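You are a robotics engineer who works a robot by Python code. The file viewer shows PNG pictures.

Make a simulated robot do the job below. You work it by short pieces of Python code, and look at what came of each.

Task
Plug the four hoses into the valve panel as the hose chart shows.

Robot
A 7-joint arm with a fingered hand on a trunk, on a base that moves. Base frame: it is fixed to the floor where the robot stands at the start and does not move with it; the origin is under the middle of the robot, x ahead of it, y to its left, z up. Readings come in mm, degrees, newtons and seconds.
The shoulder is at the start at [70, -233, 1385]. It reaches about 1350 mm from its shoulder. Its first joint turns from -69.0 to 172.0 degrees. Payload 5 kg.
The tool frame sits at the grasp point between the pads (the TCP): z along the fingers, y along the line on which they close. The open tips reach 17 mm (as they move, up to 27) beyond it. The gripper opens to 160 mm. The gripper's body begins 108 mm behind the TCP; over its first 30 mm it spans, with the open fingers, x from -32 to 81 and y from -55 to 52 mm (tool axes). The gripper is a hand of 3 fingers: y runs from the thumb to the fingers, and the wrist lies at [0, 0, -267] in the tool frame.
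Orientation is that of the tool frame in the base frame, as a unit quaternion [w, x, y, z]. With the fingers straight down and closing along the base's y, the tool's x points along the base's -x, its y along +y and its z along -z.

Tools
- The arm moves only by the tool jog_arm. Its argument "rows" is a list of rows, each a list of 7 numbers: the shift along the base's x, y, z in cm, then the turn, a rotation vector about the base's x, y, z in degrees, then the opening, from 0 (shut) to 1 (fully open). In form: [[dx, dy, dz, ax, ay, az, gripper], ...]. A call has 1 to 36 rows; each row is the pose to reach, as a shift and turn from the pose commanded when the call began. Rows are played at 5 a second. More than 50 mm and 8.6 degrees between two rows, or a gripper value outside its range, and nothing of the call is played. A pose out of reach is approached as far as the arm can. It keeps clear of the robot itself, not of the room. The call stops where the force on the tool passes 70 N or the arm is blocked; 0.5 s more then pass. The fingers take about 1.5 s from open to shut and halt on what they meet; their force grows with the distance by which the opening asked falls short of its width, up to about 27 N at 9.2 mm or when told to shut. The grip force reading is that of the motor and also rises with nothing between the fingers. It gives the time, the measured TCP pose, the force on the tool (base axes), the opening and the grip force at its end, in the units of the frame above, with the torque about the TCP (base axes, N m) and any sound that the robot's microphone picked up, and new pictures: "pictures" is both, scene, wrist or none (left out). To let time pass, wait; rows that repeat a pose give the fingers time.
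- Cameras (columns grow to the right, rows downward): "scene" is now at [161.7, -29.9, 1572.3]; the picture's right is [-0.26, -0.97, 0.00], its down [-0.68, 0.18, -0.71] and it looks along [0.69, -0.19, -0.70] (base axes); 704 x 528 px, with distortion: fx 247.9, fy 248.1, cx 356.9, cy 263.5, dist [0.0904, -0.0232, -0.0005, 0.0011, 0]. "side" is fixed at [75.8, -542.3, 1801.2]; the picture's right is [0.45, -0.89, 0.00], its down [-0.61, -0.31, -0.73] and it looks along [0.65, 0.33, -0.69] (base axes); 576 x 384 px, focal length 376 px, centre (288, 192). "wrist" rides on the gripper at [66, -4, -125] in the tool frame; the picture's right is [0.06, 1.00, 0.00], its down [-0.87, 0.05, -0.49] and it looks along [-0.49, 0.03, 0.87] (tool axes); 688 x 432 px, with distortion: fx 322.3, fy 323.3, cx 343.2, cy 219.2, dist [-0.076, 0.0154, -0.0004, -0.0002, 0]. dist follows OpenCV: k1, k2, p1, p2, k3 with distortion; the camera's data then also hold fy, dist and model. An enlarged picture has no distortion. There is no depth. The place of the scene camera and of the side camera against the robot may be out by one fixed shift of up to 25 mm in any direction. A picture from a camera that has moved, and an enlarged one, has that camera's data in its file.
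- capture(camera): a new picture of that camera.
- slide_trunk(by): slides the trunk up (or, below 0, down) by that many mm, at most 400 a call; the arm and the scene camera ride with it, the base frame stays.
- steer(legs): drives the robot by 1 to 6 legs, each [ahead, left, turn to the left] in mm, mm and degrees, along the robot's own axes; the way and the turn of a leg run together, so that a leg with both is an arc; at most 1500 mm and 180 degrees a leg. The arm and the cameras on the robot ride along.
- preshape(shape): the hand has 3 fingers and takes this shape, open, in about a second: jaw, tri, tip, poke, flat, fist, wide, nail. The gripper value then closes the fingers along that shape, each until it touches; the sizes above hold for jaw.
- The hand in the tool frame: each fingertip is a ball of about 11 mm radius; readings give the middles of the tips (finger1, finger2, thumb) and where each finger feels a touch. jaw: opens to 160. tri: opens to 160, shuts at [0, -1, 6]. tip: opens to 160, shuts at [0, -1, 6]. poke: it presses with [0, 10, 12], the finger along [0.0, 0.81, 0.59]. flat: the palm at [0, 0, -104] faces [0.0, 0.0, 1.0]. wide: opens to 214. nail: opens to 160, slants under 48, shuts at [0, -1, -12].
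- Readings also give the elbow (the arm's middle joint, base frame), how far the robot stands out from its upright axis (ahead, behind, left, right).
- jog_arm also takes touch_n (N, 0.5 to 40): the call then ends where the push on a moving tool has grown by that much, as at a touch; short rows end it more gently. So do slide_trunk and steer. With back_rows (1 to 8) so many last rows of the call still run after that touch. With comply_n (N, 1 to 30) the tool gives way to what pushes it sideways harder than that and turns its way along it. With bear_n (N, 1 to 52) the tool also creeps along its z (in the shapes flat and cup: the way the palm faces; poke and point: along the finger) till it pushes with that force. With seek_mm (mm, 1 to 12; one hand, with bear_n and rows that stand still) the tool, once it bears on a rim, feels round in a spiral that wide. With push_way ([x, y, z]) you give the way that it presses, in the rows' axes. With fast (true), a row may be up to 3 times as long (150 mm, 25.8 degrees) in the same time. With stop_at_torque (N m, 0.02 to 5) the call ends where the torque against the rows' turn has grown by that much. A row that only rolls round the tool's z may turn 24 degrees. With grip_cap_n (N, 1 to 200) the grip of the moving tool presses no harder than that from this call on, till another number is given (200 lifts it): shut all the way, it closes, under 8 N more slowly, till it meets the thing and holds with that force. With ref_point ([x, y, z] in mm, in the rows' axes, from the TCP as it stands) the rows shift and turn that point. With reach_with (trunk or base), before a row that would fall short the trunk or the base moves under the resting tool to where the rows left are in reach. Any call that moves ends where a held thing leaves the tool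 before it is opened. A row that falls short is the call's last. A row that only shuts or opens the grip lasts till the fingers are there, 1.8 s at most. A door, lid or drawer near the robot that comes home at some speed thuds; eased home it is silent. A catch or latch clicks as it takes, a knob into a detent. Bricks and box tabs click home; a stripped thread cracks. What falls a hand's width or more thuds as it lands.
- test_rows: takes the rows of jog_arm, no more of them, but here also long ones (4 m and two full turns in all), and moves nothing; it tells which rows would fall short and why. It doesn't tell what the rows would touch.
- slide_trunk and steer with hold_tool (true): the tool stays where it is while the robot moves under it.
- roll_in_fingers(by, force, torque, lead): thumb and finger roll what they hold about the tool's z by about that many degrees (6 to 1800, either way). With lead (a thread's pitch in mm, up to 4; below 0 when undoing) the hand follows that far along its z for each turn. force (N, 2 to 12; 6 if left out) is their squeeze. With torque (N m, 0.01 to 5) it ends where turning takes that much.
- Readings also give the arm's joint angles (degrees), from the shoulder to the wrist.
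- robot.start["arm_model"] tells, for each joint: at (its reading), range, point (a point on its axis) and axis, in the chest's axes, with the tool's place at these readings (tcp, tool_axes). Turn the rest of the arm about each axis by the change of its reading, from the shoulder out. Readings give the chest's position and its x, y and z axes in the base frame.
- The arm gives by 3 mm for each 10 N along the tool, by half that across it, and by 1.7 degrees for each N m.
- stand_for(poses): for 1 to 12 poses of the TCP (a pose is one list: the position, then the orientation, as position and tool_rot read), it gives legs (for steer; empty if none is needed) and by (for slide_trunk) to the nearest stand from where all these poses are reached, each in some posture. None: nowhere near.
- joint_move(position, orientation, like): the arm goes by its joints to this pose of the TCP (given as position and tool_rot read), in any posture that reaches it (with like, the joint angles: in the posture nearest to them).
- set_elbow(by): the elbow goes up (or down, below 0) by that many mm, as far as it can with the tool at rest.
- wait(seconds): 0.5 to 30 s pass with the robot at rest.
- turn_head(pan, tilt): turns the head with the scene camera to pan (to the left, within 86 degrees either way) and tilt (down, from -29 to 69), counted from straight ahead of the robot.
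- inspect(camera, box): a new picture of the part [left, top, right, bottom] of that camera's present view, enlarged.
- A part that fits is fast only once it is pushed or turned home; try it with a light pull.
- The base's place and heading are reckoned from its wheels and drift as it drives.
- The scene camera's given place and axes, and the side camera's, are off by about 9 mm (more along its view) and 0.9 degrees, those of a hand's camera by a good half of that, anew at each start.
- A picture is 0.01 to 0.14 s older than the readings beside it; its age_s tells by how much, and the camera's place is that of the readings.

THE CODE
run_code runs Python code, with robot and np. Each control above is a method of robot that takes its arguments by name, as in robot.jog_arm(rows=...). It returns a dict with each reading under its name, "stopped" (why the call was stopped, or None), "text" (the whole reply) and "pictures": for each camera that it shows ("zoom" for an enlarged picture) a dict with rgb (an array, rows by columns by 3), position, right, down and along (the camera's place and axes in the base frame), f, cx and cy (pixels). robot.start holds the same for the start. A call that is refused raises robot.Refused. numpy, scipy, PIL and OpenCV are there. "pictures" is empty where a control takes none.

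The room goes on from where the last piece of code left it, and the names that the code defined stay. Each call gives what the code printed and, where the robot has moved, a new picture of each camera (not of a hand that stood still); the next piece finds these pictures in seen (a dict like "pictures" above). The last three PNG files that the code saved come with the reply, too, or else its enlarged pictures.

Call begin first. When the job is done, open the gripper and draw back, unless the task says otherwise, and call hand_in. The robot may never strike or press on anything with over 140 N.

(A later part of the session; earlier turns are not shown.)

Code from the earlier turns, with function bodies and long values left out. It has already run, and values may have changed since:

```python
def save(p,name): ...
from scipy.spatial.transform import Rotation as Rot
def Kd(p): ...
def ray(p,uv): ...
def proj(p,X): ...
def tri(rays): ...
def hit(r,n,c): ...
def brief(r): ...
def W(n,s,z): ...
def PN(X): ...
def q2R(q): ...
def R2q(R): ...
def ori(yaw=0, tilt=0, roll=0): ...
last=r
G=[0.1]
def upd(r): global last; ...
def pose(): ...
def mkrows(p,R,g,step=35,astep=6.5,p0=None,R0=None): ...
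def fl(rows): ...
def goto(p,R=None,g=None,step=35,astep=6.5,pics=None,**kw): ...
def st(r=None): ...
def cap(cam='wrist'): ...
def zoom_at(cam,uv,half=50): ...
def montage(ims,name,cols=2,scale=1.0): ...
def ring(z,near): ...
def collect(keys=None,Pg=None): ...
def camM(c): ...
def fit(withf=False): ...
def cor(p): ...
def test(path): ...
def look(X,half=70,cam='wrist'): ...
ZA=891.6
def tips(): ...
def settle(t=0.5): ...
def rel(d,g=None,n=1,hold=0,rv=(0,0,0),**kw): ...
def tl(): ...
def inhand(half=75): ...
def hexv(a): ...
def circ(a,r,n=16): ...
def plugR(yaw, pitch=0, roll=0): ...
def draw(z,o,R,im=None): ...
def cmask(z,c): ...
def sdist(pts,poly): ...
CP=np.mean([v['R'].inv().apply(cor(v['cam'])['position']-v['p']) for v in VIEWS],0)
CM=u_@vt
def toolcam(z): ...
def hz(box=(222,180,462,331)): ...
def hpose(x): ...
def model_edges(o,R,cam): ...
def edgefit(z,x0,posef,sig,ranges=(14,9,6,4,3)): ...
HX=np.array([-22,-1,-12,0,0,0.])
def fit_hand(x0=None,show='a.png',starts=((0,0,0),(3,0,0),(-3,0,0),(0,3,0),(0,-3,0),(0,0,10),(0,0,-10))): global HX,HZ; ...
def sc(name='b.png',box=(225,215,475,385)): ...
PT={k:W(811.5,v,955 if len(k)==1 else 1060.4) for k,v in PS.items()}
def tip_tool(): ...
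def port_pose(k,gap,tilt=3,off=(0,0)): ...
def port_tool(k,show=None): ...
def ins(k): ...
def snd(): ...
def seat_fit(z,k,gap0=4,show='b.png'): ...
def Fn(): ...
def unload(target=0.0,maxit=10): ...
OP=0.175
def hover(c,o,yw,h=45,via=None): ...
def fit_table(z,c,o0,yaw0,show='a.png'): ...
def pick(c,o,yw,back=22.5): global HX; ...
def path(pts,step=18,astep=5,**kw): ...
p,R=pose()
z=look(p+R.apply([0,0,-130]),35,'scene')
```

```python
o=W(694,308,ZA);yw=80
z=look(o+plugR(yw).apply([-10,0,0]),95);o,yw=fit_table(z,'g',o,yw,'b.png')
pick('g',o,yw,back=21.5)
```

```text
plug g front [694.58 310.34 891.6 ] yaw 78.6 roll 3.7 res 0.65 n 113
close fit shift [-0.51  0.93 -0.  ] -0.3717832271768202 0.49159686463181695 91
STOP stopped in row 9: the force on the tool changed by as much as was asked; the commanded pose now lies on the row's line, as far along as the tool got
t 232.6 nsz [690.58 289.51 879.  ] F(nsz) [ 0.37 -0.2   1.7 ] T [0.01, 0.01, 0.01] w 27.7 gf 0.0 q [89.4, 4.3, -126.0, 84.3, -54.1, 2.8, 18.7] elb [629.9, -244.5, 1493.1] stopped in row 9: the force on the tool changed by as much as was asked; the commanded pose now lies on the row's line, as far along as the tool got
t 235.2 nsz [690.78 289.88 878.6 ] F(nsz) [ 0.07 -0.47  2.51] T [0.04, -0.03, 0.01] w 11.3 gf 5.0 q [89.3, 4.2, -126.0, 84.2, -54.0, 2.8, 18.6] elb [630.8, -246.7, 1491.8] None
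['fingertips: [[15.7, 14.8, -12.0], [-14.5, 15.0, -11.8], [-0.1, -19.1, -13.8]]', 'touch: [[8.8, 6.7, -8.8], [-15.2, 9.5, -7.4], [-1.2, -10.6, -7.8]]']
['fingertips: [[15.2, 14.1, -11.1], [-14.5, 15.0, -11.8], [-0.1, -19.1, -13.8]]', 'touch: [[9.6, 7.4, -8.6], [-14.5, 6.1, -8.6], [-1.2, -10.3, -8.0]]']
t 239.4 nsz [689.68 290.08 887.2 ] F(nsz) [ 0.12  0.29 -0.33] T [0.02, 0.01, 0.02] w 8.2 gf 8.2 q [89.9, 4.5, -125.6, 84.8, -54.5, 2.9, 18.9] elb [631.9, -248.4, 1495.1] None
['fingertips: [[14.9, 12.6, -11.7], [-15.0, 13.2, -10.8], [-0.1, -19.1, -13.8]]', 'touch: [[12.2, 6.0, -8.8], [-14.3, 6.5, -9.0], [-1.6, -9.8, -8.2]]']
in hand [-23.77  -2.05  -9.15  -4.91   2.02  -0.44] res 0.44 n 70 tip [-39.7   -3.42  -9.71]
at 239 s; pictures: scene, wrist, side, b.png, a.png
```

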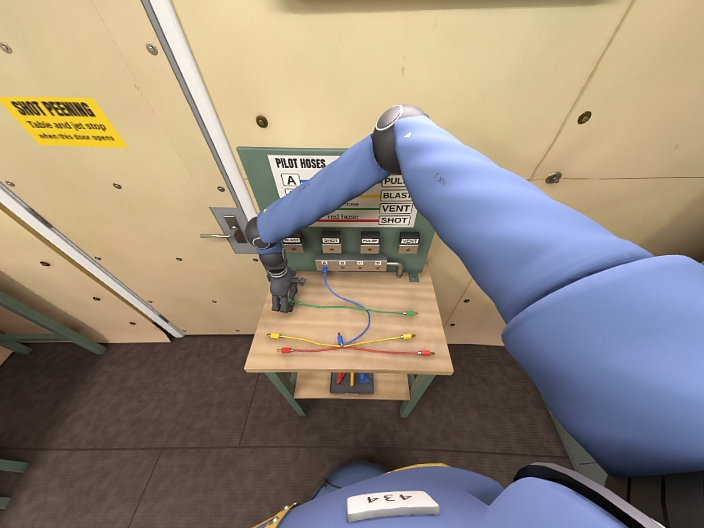

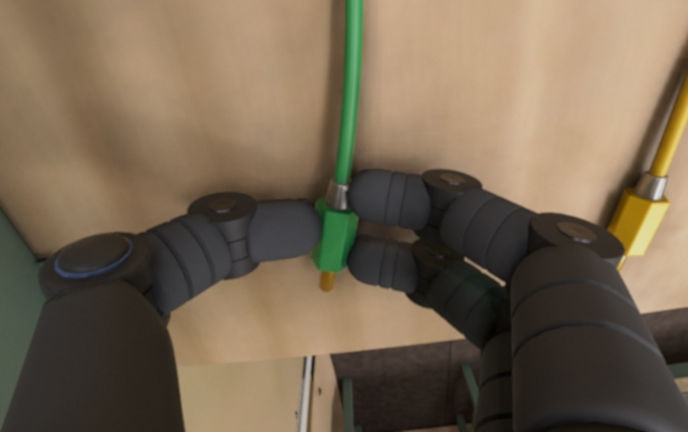

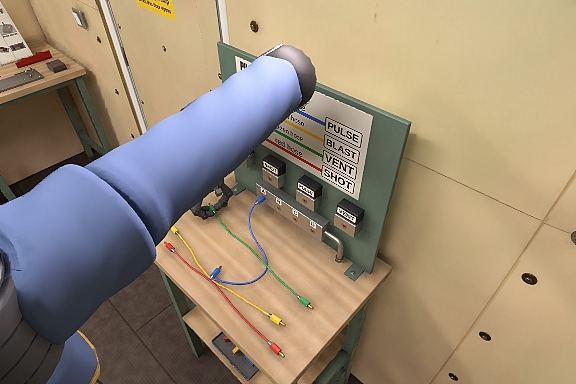

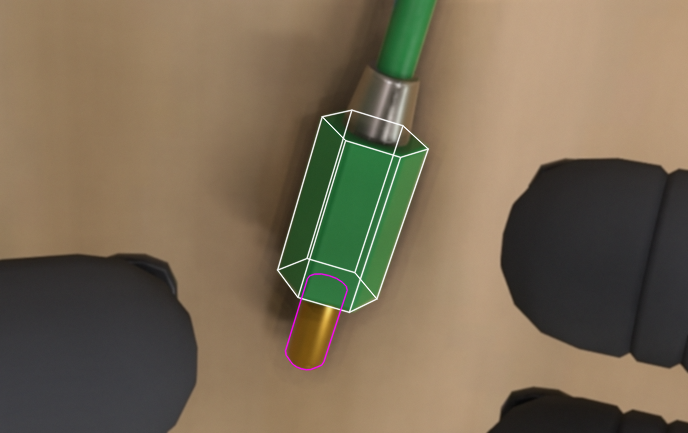

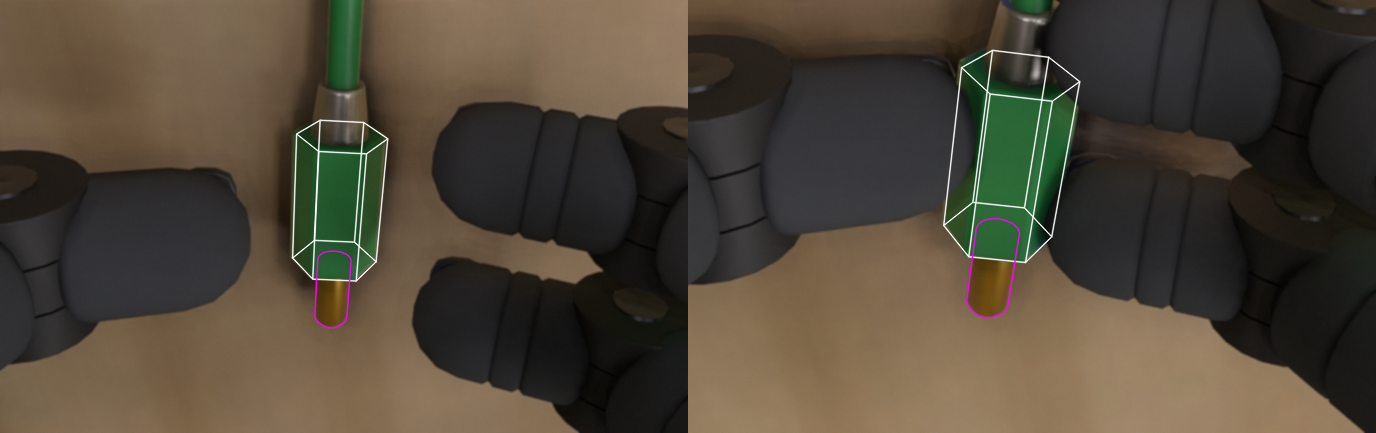

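```python
ims=[hz()['rgb']]
for i in range(3):
    settle(3);print(last['grip_width'],last['grasp_force']);tl();ims.append(hz()['rgb'])
montage(ims,'a.png')
```

```text
8.2 8.0
['fingertips: [[14.9, 12.6, -11.7], [-15.0, 13.2, -10.8], [-0.1, -19.1, -13.8]]', 'touch: [[12.8, 6.1, -8.6], [-15.3, 5.6, -9.1], [-0.2, -10.4, -7.4]]']
8.2 8.6
['fingertips: [[14.9, 12.6, -11.7], [-15.0, 13.2, -10.8], [-0.1, -19.1, -13.8]]', 'touch: [[12.3, 6.1, -8.0], [-14.8, 5.9, -8.4], [-1.7, -10.1, -8.5]]']
8.2 8.4
['fingertips: [[14.9, 12.6, -11.7], [-15.0, 13.2, -10.8], [-0.1, -19.1, -13.8]]', 'touch: [[12.6, 5.7, -8.8], [-15.1, 6.3, -8.3], [-1.1, -9.8, -7.9]]']
at 248 s; pictures: scene, wrist, side, a.png
```

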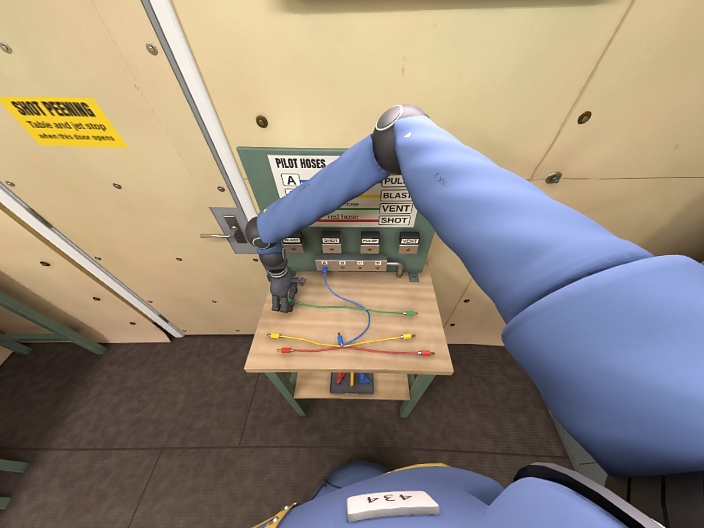

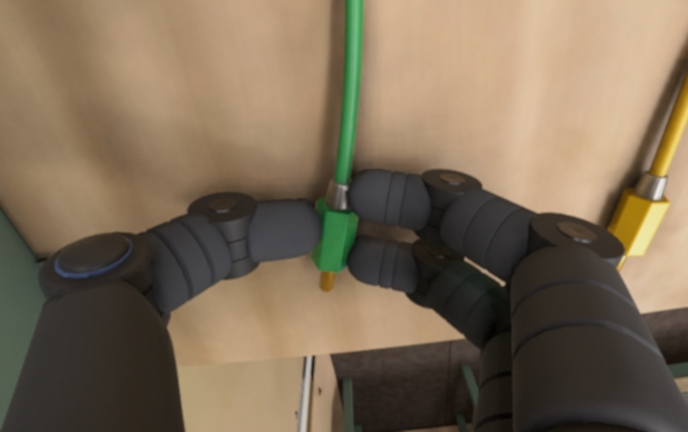

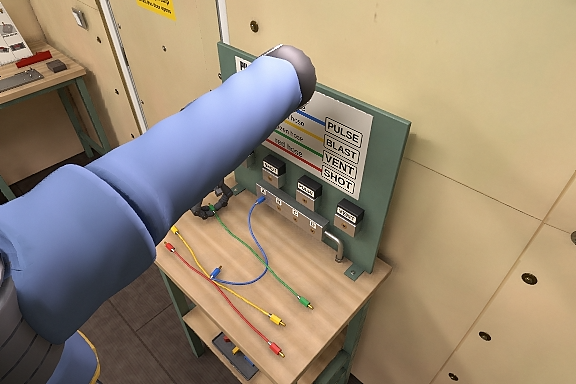

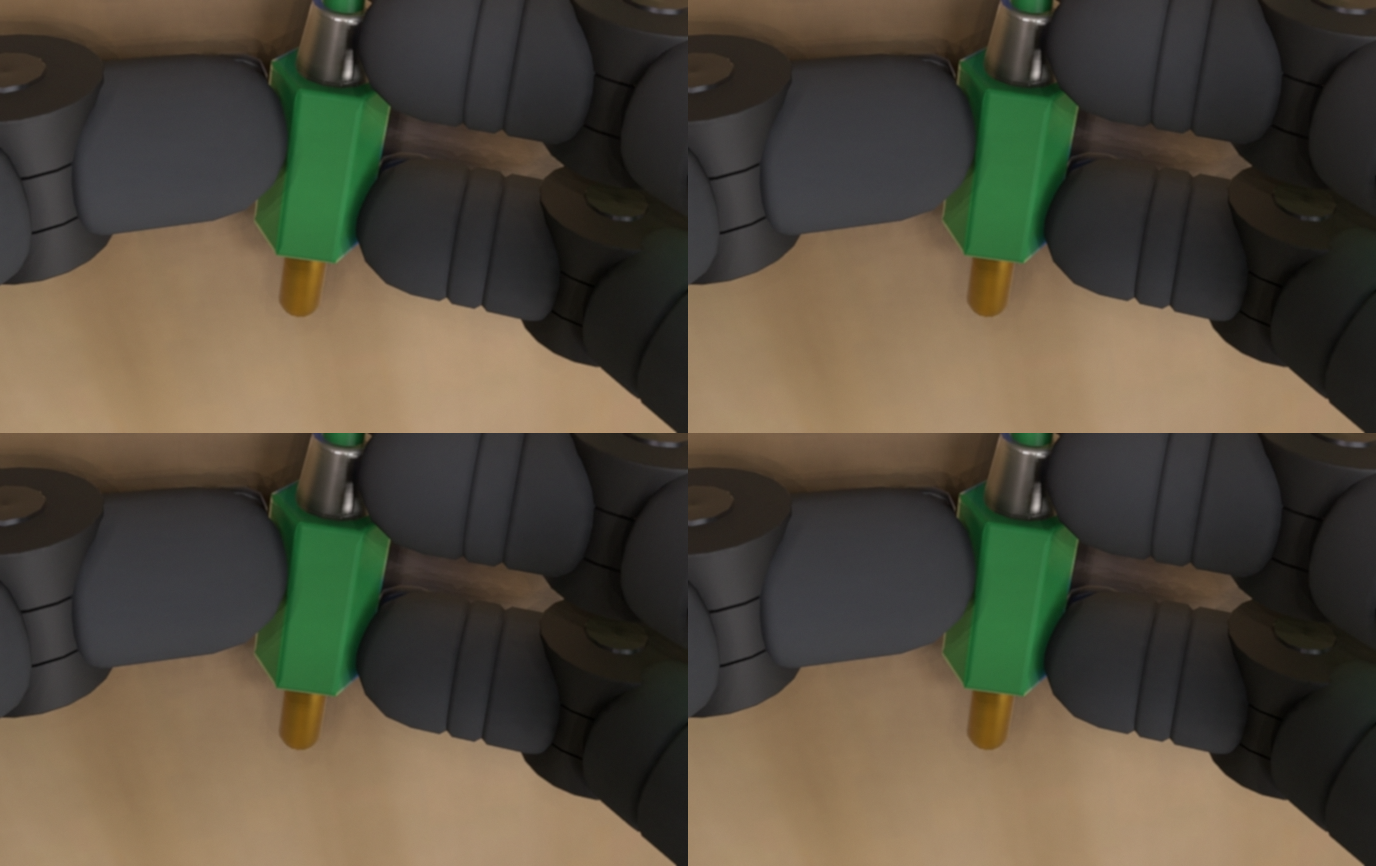

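```python
def fit_hand(x0=None,show='a.png',starts=None):
    global HX,HZ
    HZ=z=hz();x0=np.array(HX if x0 is None else x0,float);best=None
    x0[2]=-13.5;x0[4]=0
    for dx,dyaw,dr in starts or [(a,b,c) for a in(0,2.5,-2.5) for b in (0,-4) for c in (0,12,-12)]:
        x,r_,n=edgefit(z,x0+[dx,0,0,dyaw,0,dr],hpose,np.array([5,5,0.35,10,2.5,15]),ranges=(12,8,5,3))
        sc_=(r_+0.3)/n
        if best is None or sc_<best[0]: best=(sc_,x,r_,n)
    HX=best[1];o,R=hpose(HX)
    print('in hand',HX,'res %.2f n %d'%best[2:],'tip',o+R.apply([16,0,0]))
    if show: montage([z['rgb'],draw(z,o,R)],show)
fit_hand(x0=[-21,-1,-13.5,-3,0,10],show='c.png')
path([(W(700,275,970),ori(80,0)),(W(715,235,1005),ori(15,0))],step=15,astep=4.5);st();tl();sc('a.png')
path([(W(715,120,1005),ori(5,0)),(W(720,30,985),ori(5,2))],step=12);settle();st();tl();sc('b.png')
```

```text
in hand [-21.51  -2.06 -11.81  -4.32   0.69  -1.49] res 0.58 n 74 tip [-37.47  -3.27 -12.01]
t 253.1 nsz [ 715.09  234.36 1005.8 ] F(nsz) [-0.26 -0.91 -0.9 ] T [0.0, -0.04, 0.0] w 3.5 gf 11.0 q [92.5, 15.3, -112.5, 93.3, -68.0, 1.0, 79.0] elb [620.9, -348.8, 1529.3] None
['fingertips: [[14.9, 7.4, -14.5], [-15.2, 12.2, -11.7], [0.5, -15.8, -12.7]]', 'touch: [[9.1, 1.1, -3.8], [-10.7, 5.8, -3.8], [-4.7, -7.8, -2.6]]']
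t 257.6 nsz [720.02  29.46 984.8 ] F(nsz) [0.52 0.58 0.12] T [0.04, -0.01, 0.04] w 2.9 gf 12.0 q [91.1, 35.7, -113.6, 107.8, -67.9, -8.1, 82.0] elb [547.1, -532.8, 1511.2] None
['fingertips: [[14.4, 8.3, -12.6], [-15.2, 12.2, -11.7], [0.5, -15.8, -12.7]]', 'touch: [[8.3, 1.6, -3.5], [-11.4, 5.7, -3.3], [-5.9, -7.8, -2.3]]']
at 258 s; pictures: scene, wrist, side, c.png, a.png, b.png
```

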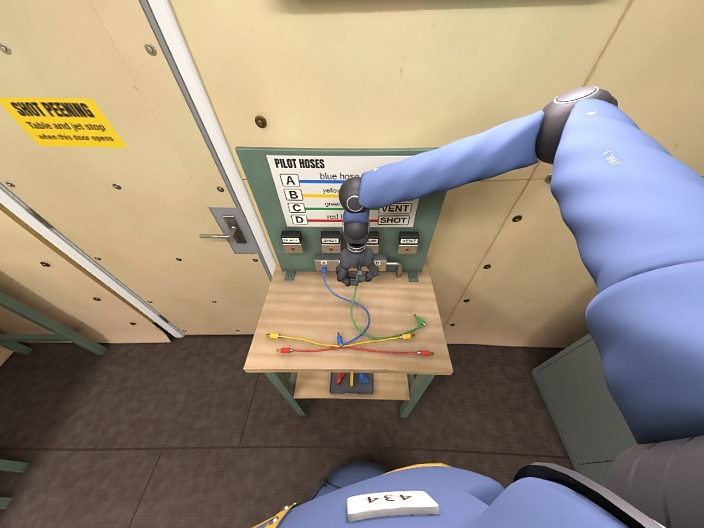

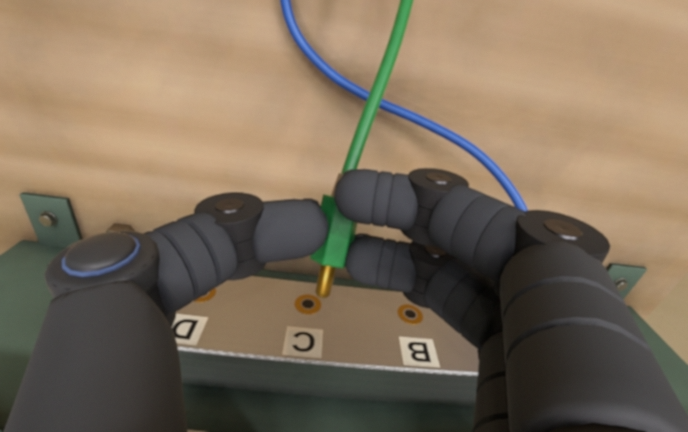

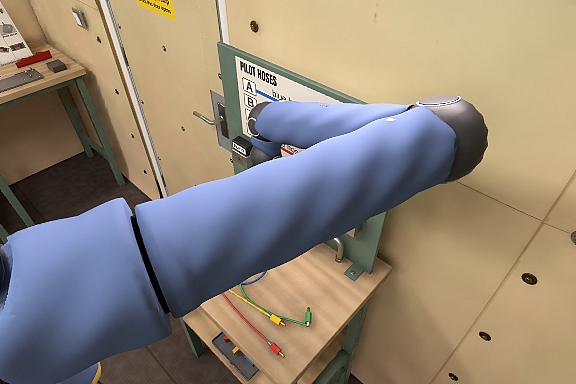

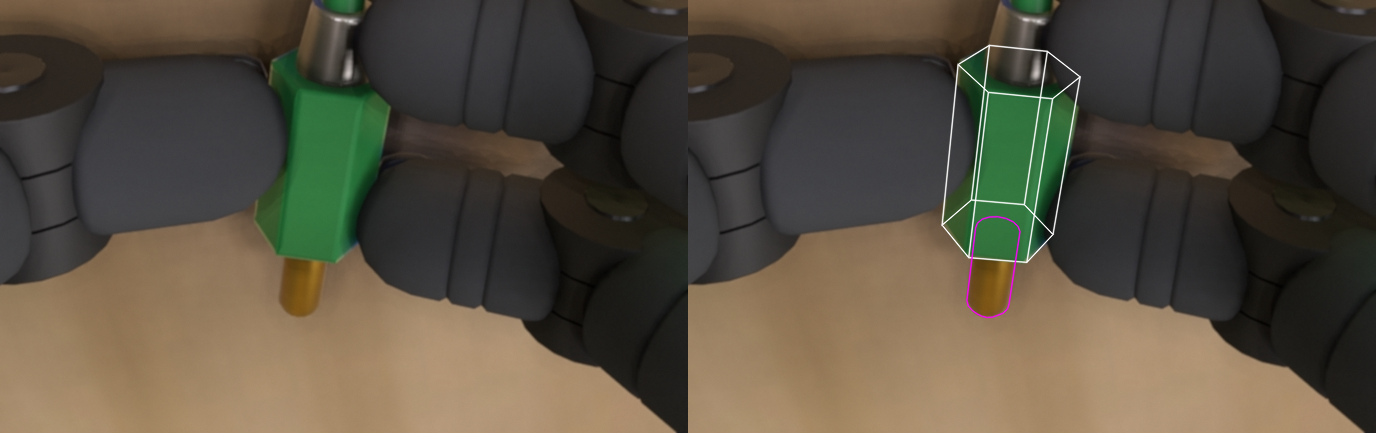

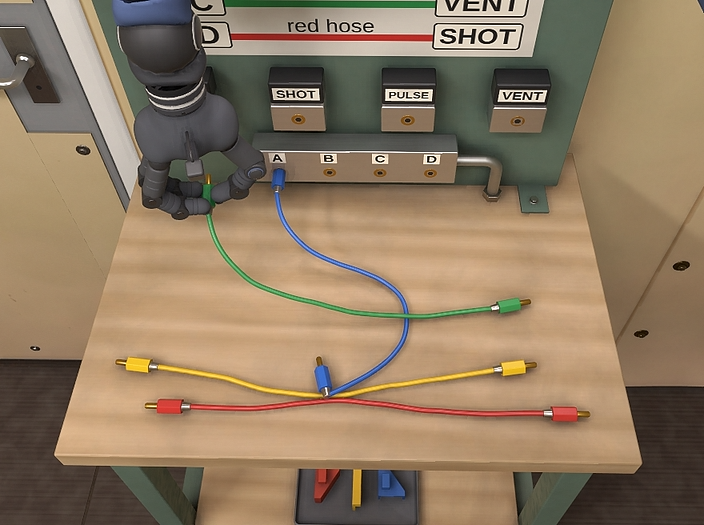

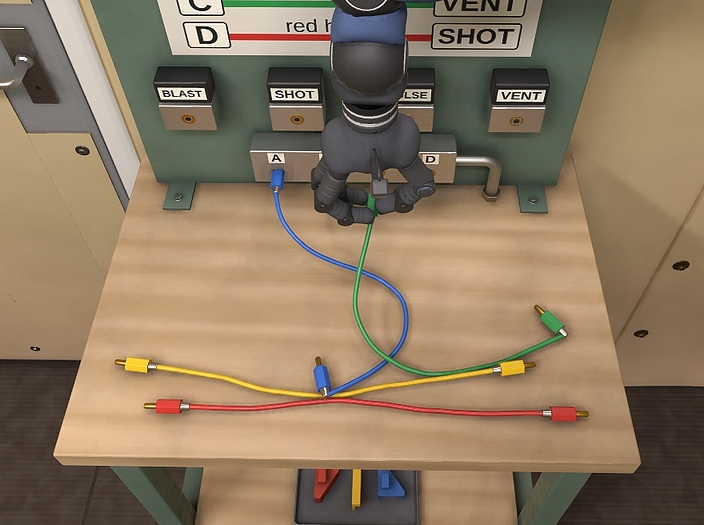

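```python
def setdown(n,s,yaw):
    path([(W(n,s,915),ori(yaw,0))],step=12)
    rel((0,0,-28),n=10,touch_n=1.5);st();tl()
    rel((0,0,0),g=0.2,hold=3);snd();settle()
    rel((0,0,50),n=4);settle();st()
setdown(750,40,5);sc('a.png')
o=W(772,42,ZA);yw=-5
z=look(o+plugR(yw).apply([-10,0,0]),95);o,yw=fit_table(z,'g',o,yw,'b.png')
```

```text
STOP stopped in row 10: the force on the tool changed by as much as was asked; the commanded pose now lies on the row's line, as far along as the tool got
t 262.3 nsz [752.1   39.85 890.2 ] F(nsz) [ 0.14 -0.48  0.3 ] T [0.03, 0.06, 0.01] w 3.0 gf 11.8 q [87.8, 31.4, -119.4, 97.9, -59.8, -6.8, 76.7] elb [566.5, -496.8, 1469.6] stopped in row 10: the force on the tool changed by as much as was asked; the commanded pose now lies on the row's line, as far along as the tool got
['fingertips: [[14.8, 8.1, -12.9], [-15.2, 12.2, -11.7], [0.5, -15.8, -12.7]]', 'touch: [[9.7, 2.5, -2.9], [-11.3, 6.1, -2.6], [-6.4, -8.0, -3.0]]']
t 266.4 nsz [750.33  40.9  939.5 ] F(nsz) [-0.13 -0.14  0.12] T [0.01, 0.0, -0.04] w 32.6 gf 0.0 q [90.7, 32.8, -117.4, 100.8, -63.2, -4.8, 78.1] elb [559.5, -509.9, 1495.7] None
plug g front [779.53  62.88 891.6 ] yaw -0.3 roll -2.2 res 0.46 n 82
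at 266 s; pictures: scene, wrist, side, a.png, b.png
```

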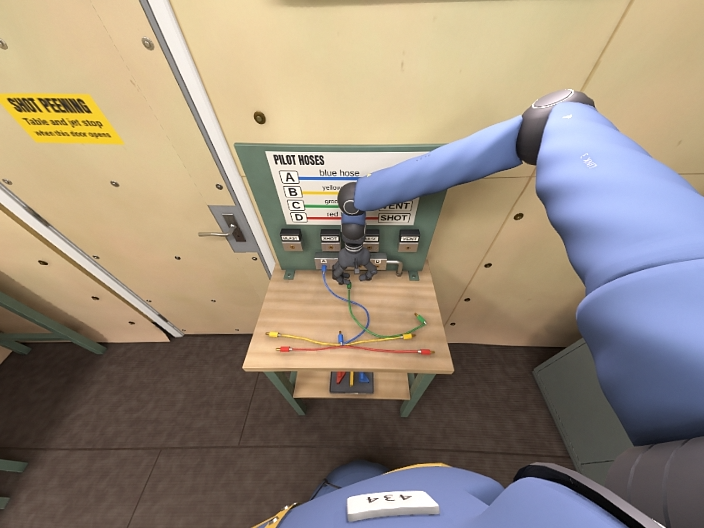

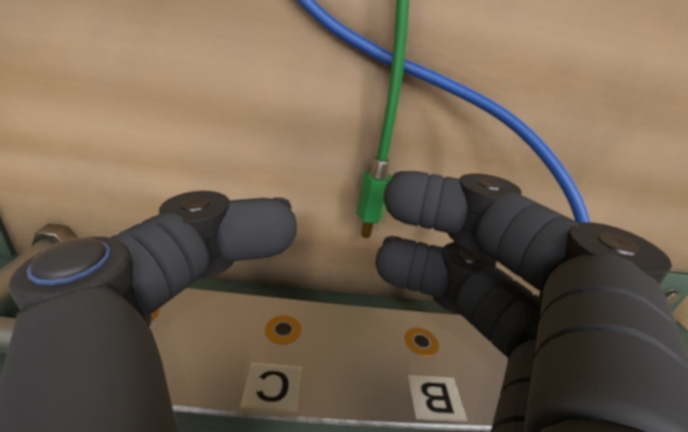

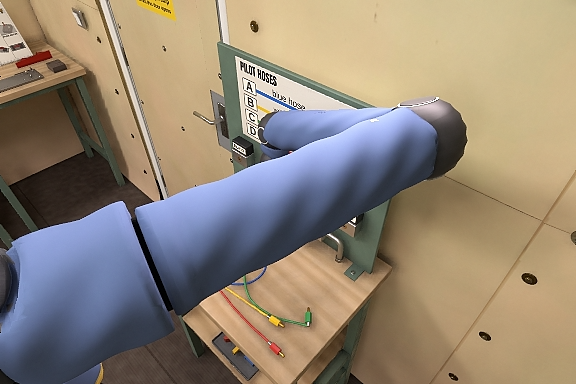

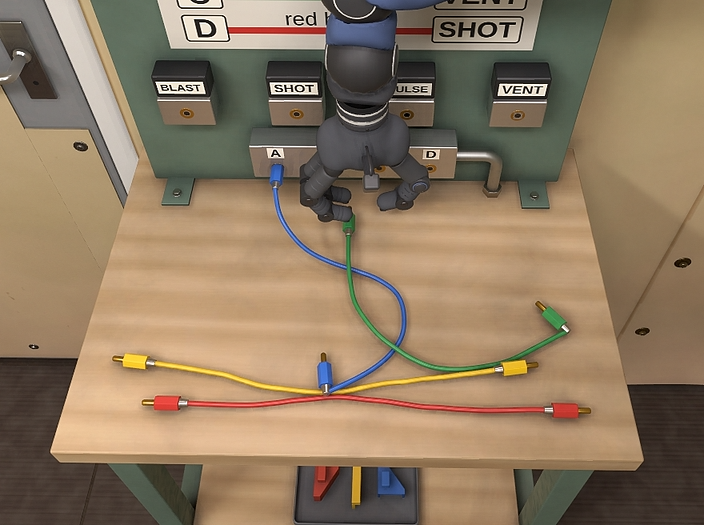

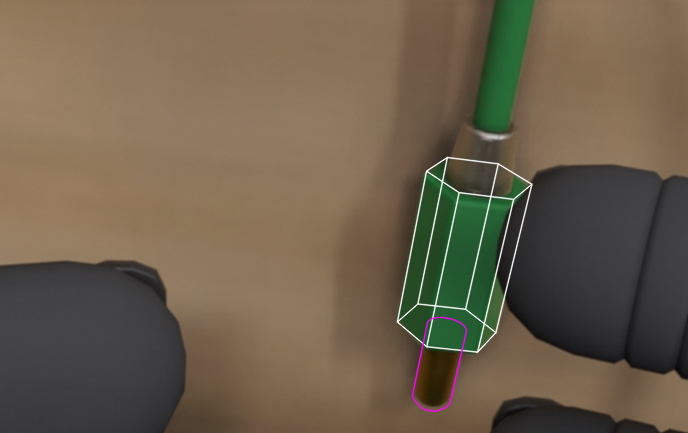

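```python
def pick(c,o,yw,back=16.5,bear=4,cap=12):
    global HX
    tgt=o+plugR(yw).apply([-back,0,0])
    goto(np.r_[tgt[:2],max(pose()[0][2],925)],ori(yw,0),g=OP,step=15)
    goto(np.r_[tgt[:2],904],ori(yw,0),g=OP,step=15);settle()
    p,R=pose();z=hz((202,130,482,306));zw=dict(z);zw['position']=p+R.apply(CP);zw['right'],zw['down'],zw['along']=R.apply(CM)
    o2,y2=fit_table(zw,c,o,yw,None);im0=draw(zw,o2,plugR(y2))
    print('close fit shift',PN(o2-o),y2-yw)
    if np.linalg.norm(o2-o)<4: tgt=o2+plugR(yw).apply([-back,0,0])
    else: montage([im0],'a.png');print('shift large');return False
    d=PN(np.r_[tgt[:2]-p[:2],0]);rel((d[0],d[1],-8),n=2,touch_n=3)
    rel((0,0,-20),n=10,touch_n=2);st()
    if last['position'][2]>882.5: 
        print('stopped high');montage([im0,hz()['rgb']],'a.png');return False
    rel((0,0,0),hold=2,bear_n=bear)
    rel((0,0,0),g=0,hold=3,bear_n=bear,grip_cap_n=5);settle();st();tl()
    rel((0,0,10),n=2);settle(1);tl()
    rel((0,0,0),hold=3,grip_cap_n=cap);settle(1.5);st();tl();snd()
    fit_hand(x0=[-back-1,0,-13.5,0,0,3],show=None);montage([im0,HZ['rgb'],draw(HZ,*hpose(HX))],'a.png');return True
pick('g',o,yw)
```

```text
plug g front [778.46  62.81 891.6 ] yaw 0.4 roll 0.6 res 0.99 n 110
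close fit shift [-1.07 -0.07 -0.  ] 0.6504294238716803
STOP stopped in row 10: the force on the tool changed by as much as was asked; the commanded pose now lies on the row's line, as far along as the tool got
t 272.5 nsz [763.76  64.5  878.8 ] F(nsz) [-0.12 -0.66  1.8 ] T [0.04, -0.01, -0.01] w 27.5 gf 0.0 q [85.8, 28.8, -118.1, 93.4, -60.2, -5.7, 80.6] elb [577.8, -475.0, 1458.3] stopped in row 10: the force on the tool changed by as much as was asked; the commanded pose now lies on the row's line, as far along as the tool got
t 275.4 nsz [762.9   64.25 878.2 ] F(nsz) [0.64 1.11 2.91] T [0.05, -0.01, -0.01] w 14.2 gf 4.9 q [85.8, 28.8, -118.1, 93.4, -60.2, -5.8, 80.6] elb [577.5, -476.7, 1458.4] None
['fingertips: [[14.7, 15.8, -11.6], [-14.6, 15.5, -12.3], [1.0, -19.7, -13.4]]', 'touch: [[14.2, 12.1, -7.9], [-15.1, 12.0, -5.5], [-0.3, -9.5, -11.1]]']
['fingertips: [[14.7, 15.8, -11.6], [-14.6, 15.5, -12.3], [0.1, -20.2, -13.0]]', 'touch: [[12.5, 6.9, -11.9], [-15.8, 7.2, -8.8], [0.0, -10.1, -8.7]]']
t 279.5 nsz [763.64  63.84 887.2 ] F(nsz) [-0.19  0.29 -0.41] T [-0.04, 0.02, 0.0] w 10.9 gf 12.3 q [86.3, 29.1, -117.8, 94.0, -60.9, -5.6, 80.9] elb [576.0, -477.4, 1459.8] None
['fingertips: [[14.9, 15.6, -11.7], [-14.9, 14.8, -11.8], [0.3, -18.2, -12.5]]', 'touch: [[11.7, 6.5, -11.3], [-15.0, 6.5, -8.1], [-0.5, -9.9, -8.8]]']
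in hand [-16.04  -0.47 -14.06  -0.44  -6.32   4.38] res 0.64 n 82 tip [-31.94  -0.59 -12.3 ]
at 280 s; pictures: scene, wrist, side, a.png
```

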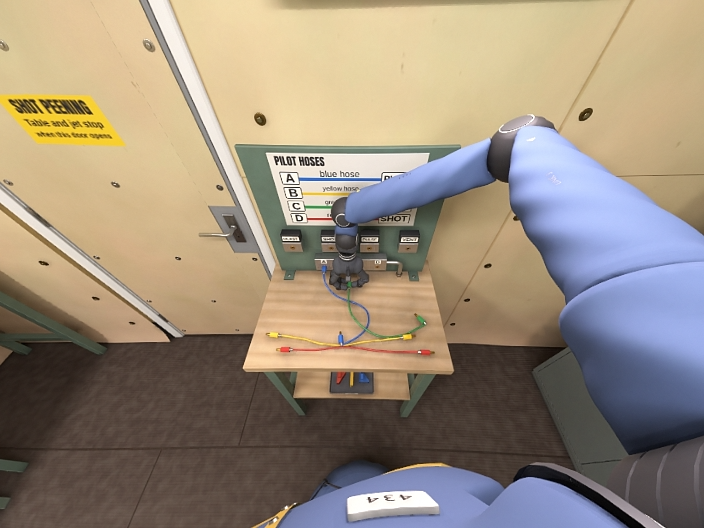

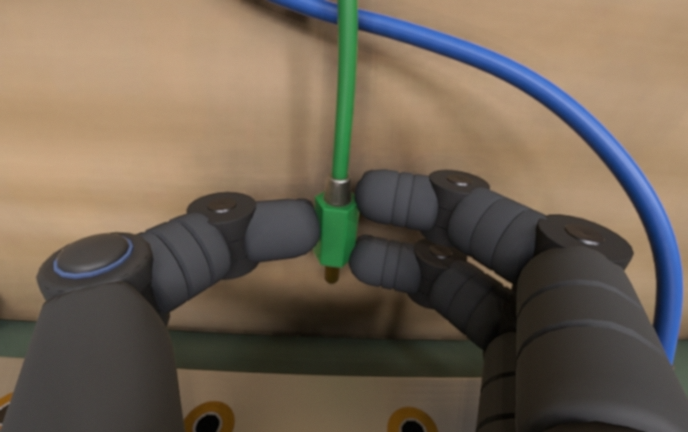

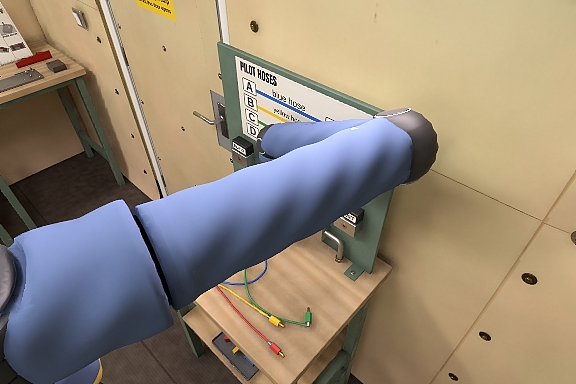

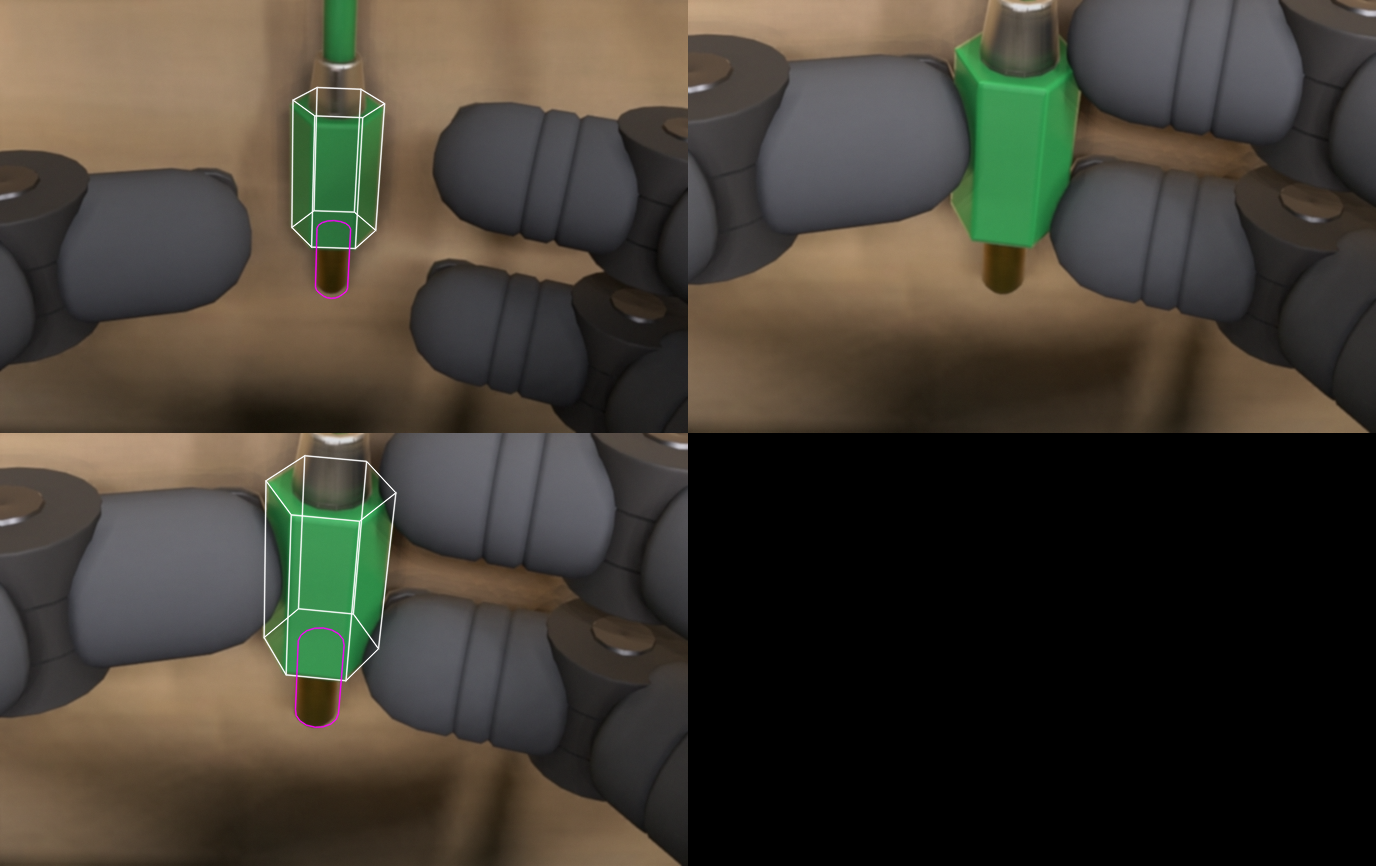

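```python
def fit_hand(x0=None,show='a.png',starts=None):
    global HX,HZ
    HZ=z=hz();x0=np.array(HX if x0 is None else x0,float);best=None
    x0[2]=-13.8
    for dx,dyaw,dr in starts or [(a,b,c) for a in(0,2.5,-2.5) for b in (0,-4) for c in (0,12,-12)]:
        x,r_,n=edgefit(z,x0+[dx,0,0,dyaw,0,dr],hpose,np.array([5,5,0.5,10,4,15]),ranges=(12,8,5,3))
        sc_=(r_+0.3)/n
        if best is None or sc_<best[0]: best=(sc_,x,r_,n)
    HX=best[1];o,R=hpose(HX)
    print('in hand',HX,'res %.2f n %d'%best[2:],'tip',o+R.apply([16,0,0]))
    if show: montage([z['rgb'],draw(z,o,R)],show)
def port_pose(k,gap,tilt=None,off=(0,0)):
    if tilt is None: tilt=float(np.clip(-HX[4]+1,3,12))
    R=ori(-HX[3],tilt)
    return PT[k]+W(-gap,off[0],off[1])-R.apply(tip_tool()),R
path([(W(755,55,915),ori(0,3)),port_pose('C',20)],step=8);settle(2);st();tl()
fit_hand(show='a.png')
goto(*port_pose('C',13),step=5);settle();st();tl()
Y=port_tool('C','b.png')
```

```text
t 283.9 nsz [760.3   22.76 938.3 ] F(nsz) [ 0.26  0.17 -0.23] T [0.03, 0.01, -0.05] w 10.8 gf 12.1 q [90.6, 34.6, -118.7, 104.4, -61.8, -14.1, 84.2] elb [550.2, -523.4, 1505.1] None
['fingertips: [[14.9, 15.6, -11.7], [-14.9, 14.8, -11.8], [0.3, -18.2, -12.5]]', 'touch: [[11.9, 8.4, -11.9], [-15.0, 6.7, -9.8], [-1.0, -10.0, -8.7]]']
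in hand [-15.23  -0.85 -15.24  -1.54  -6.5    4.43] res 0.43 n 68 tip [-31.12  -1.27 -13.43]
t 285.2 nsz [768.72  20.32 938.6 ] F(nsz) [-0.13  0.31 -0.02] T [0.0, -0.02, 0.0] w 10.8 gf 11.5 q [90.7, 34.7, -118.6, 103.4, -61.4, -13.4, 81.7] elb [554.8, -525.6, 1498.9] None
['fingertips: [[14.9, 15.6, -11.7], [-14.9, 14.8, -11.8], [0.3, -18.2, -12.5]]', 'touch: [[12.4, 7.6, -12.4], [-15.5, 6.5, -8.7], [-0.4, -10.1, -8.4]]']
seen-pred nsz [0.   0.54 3.05] ring dia 17.67  port-tip nsz [13.63  1.9   2.11]
at 285 s; pictures: scene, wrist, side, a.png, b.png
```

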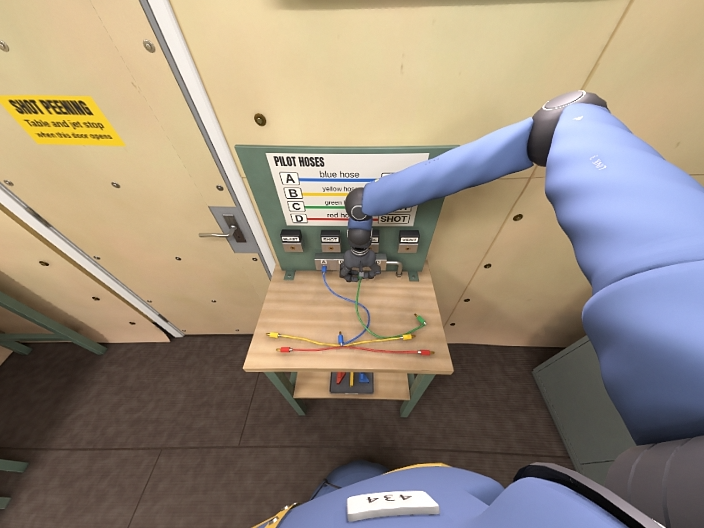

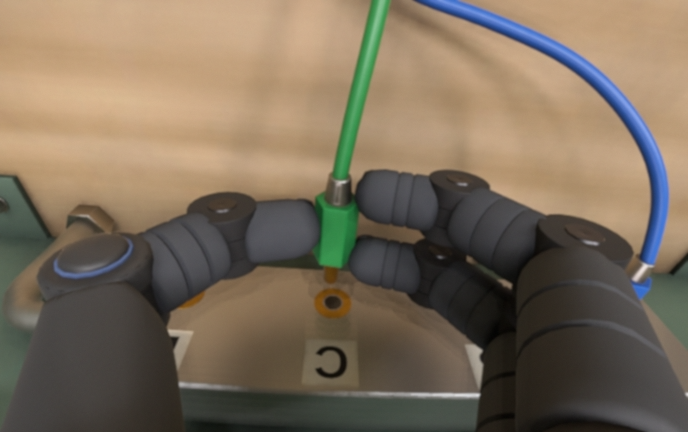

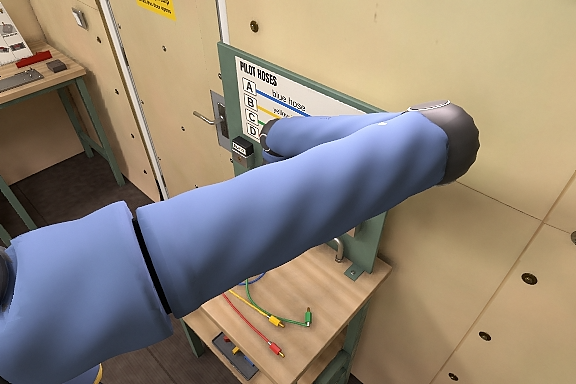

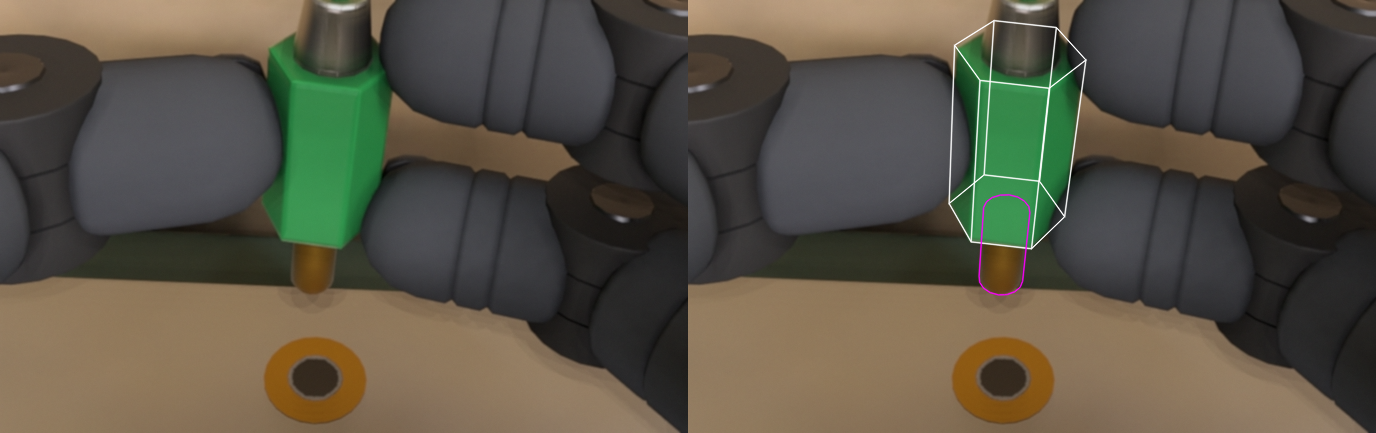

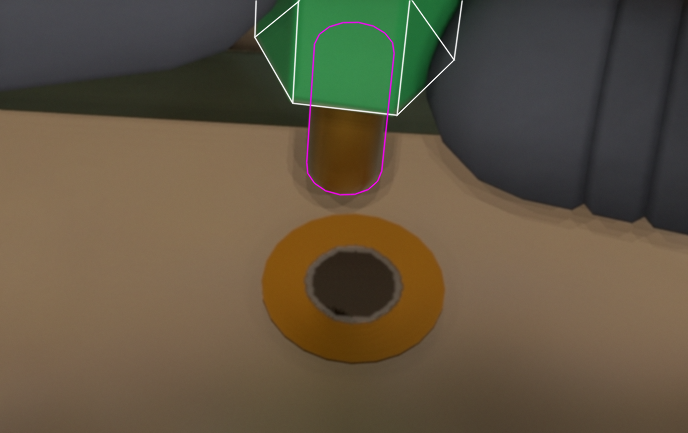

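```python
BX=(242,205,442,331)
rel((9,1.9,1.7),n=4,touch_n=3);settle();st();ins('C');za=hz(BX)
rel((9,0,0),n=9,touch_n=2.5);settle();st();ins('C');tl();zb=hz(BX)
montage([za['rgb'],zb['rgb']],'a.png')
```

```text
t 287.1 nsz [777.96  22.6  938.8 ] F(nsz) [ 0.37  0.   -0.04] T [0.02, 0.03, -0.02] w 10.8 gf 12.2 q [90.7, 34.6, -118.4, 102.2, -61.4, -12.7, 80.9] elb [550.9, -525.4, 1504.5] None
tip rel port [-4.39  0.86  1.13]
STOP stopped in row 7: the force on the tool changed by as much as was asked; the commanded pose now lies on the row's line, as far along as the tool got
t 289.5 nsz [782.9   22.06 940.3 ] F(nsz) [-1.03  1.01  0.84] T [-0.02, -0.02, 0.01] w 10.8 gf 12.1 q [90.6, 34.5, -118.2, 101.5, -61.4, -12.5, 80.4] elb [550.6, -524.6, 1499.7] None
tip rel port [0.55 0.32 2.63]
['fingertips: [[15.1, 16.3, -12.2], [-14.9, 14.8, -11.8], [0.3, -18.2, -12.5]]', 'touch: [[12.7, 7.4, -11.9], [-15.3, 7.0, -10.3], [0.5, -9.9, -9.9]]']
at 289 s; pictures: scene, wrist, side, a.png
```

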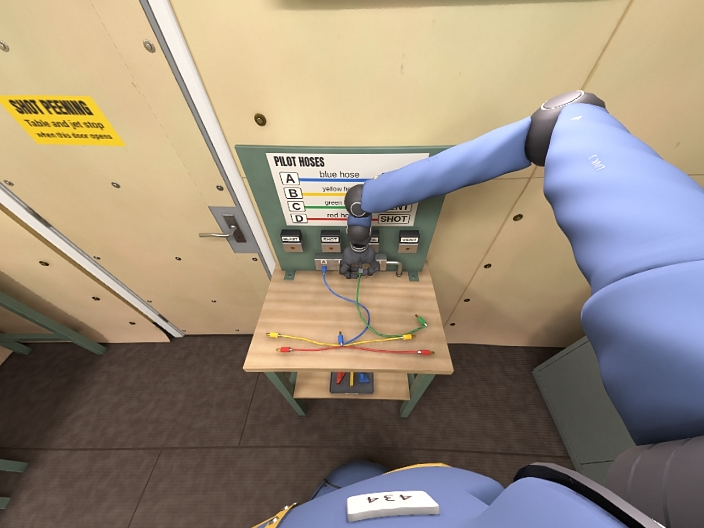

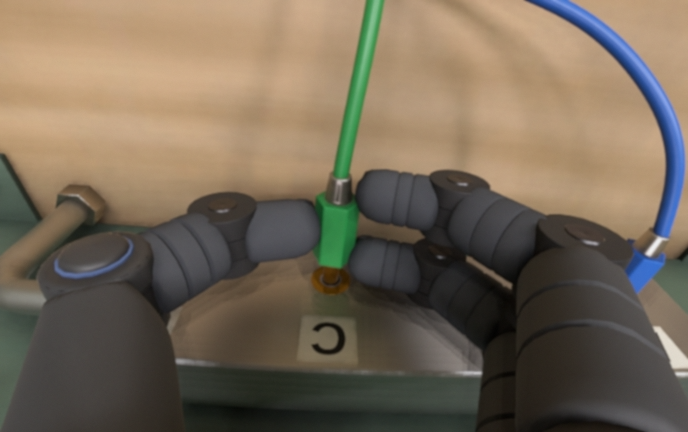

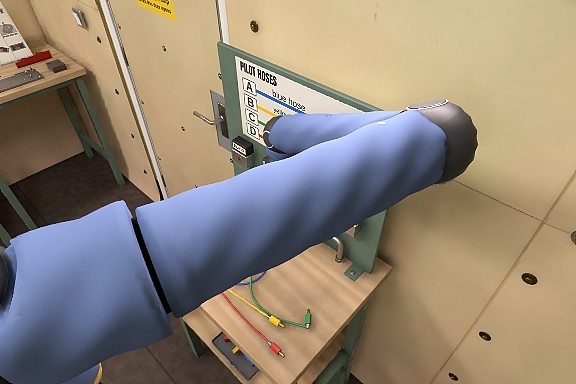

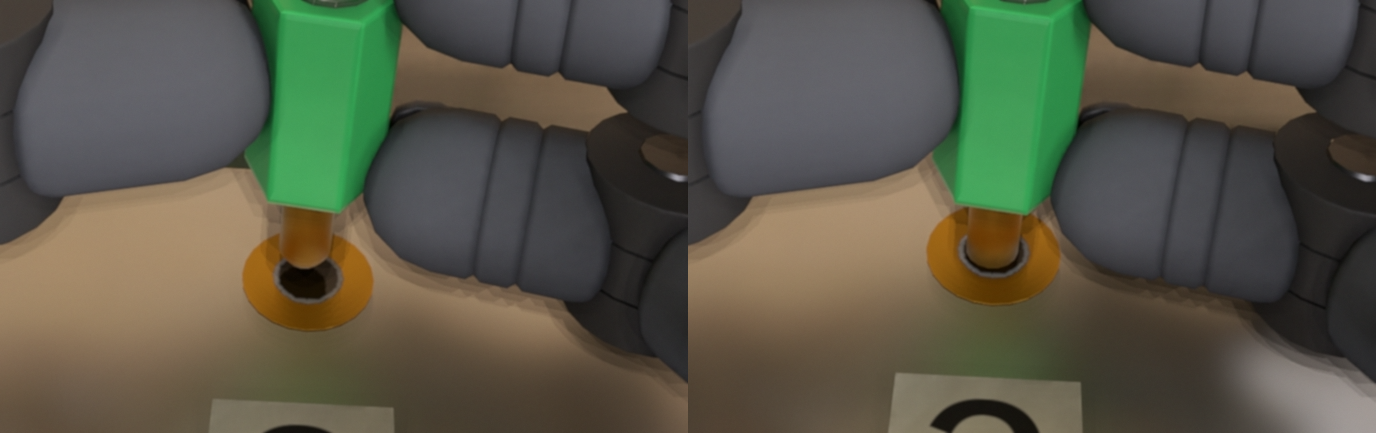

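```python
def push(k,fmax,steps=8,d=2.0,stop_snap=False,box=BX):
    ims=[];snapped=False
    for i in range(steps):
        f=Fn();lat=np.clip(f[1:]*0.2,-0.6,0.6)
        r=rel((d,lat[0],lat[1]),n=2,hold=2);f=Fn()
        print('n %.1f s %.1f z %.1f'%tuple(PN(pose()[0])),'F',f,'T',last['wrist_torque'],'w',last['grip_width'],[l for l in last['text'].split('\n') if l.startswith(('touch','heard'))])
        ims.append(hz(box)['rgb'])
        if 'snap' in last['text']: snapped=True
        if r['stopped'] or -f[0]>fmax or np.linalg.norm(f[1:])>8: break
    montage(ims,'a.png',cols=3,scale=0.7);return snapped
rel((0,0.3,0.3),hold=1)
push('C',13)
```

```text
n 784.6 s 22.8 z 940.3 F [-0.69  0.81  0.67] T [-0.01, -0.06, -0.03] w 10.8 ['touch: [[12.3, 7.8, -12.0], [-13.8, 7.1, -9.6], [-1.1, -9.9, -9.9]]']
n 785.6 s 22.2 z 940.3 F [-2.65  0.69  0.99] T [-0.06, -0.09, -0.01] w 10.7 ['touch: [[11.7, 7.2, -12.0], [-15.2, 7.2, -10.0], [-0.2, -9.5, -9.8]]']
n 787.5 s 22.7 z 940.7 F [-4.66 -0.31  0.05] T [0.02, -0.1, 0.01] w 10.8 ['touch: [[11.9, 8.3, -12.2], [-15.0, 7.6, -9.9], [-0.3, -10.3, -10.6]]']
n 788.7 s 24.2 z 940.5 F [-6.08  0.09  0.14] T [-0.04, -0.09, 0.05] w 10.8 ['touch: [[12.0, 7.6, -12.8], [-16.5, 8.2, -10.3], [-0.6, -9.9, -9.5]]']
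n 789.1 s 23.4 z 939.2 F [-8.98  0.49  1.27] T [-0.02, -0.17, 0.15] w 11.0 ['touch: [[12.2, 8.0, -11.9], [-18.0, 8.4, -11.3], [1.0, -10.0, -10.2]]']
n 790.4 s 23.5 z 939.8 F [-13.94  -0.4    0.08] T [-0.06, -0.21, 0.22] w 11.0 ['touch: [[11.9, 7.7, -11.5], [-21.1, 11.2, -11.0], [-0.5, -9.9, -9.5]]']
at 295 s; pictures: scene, wrist, side, a.png
```

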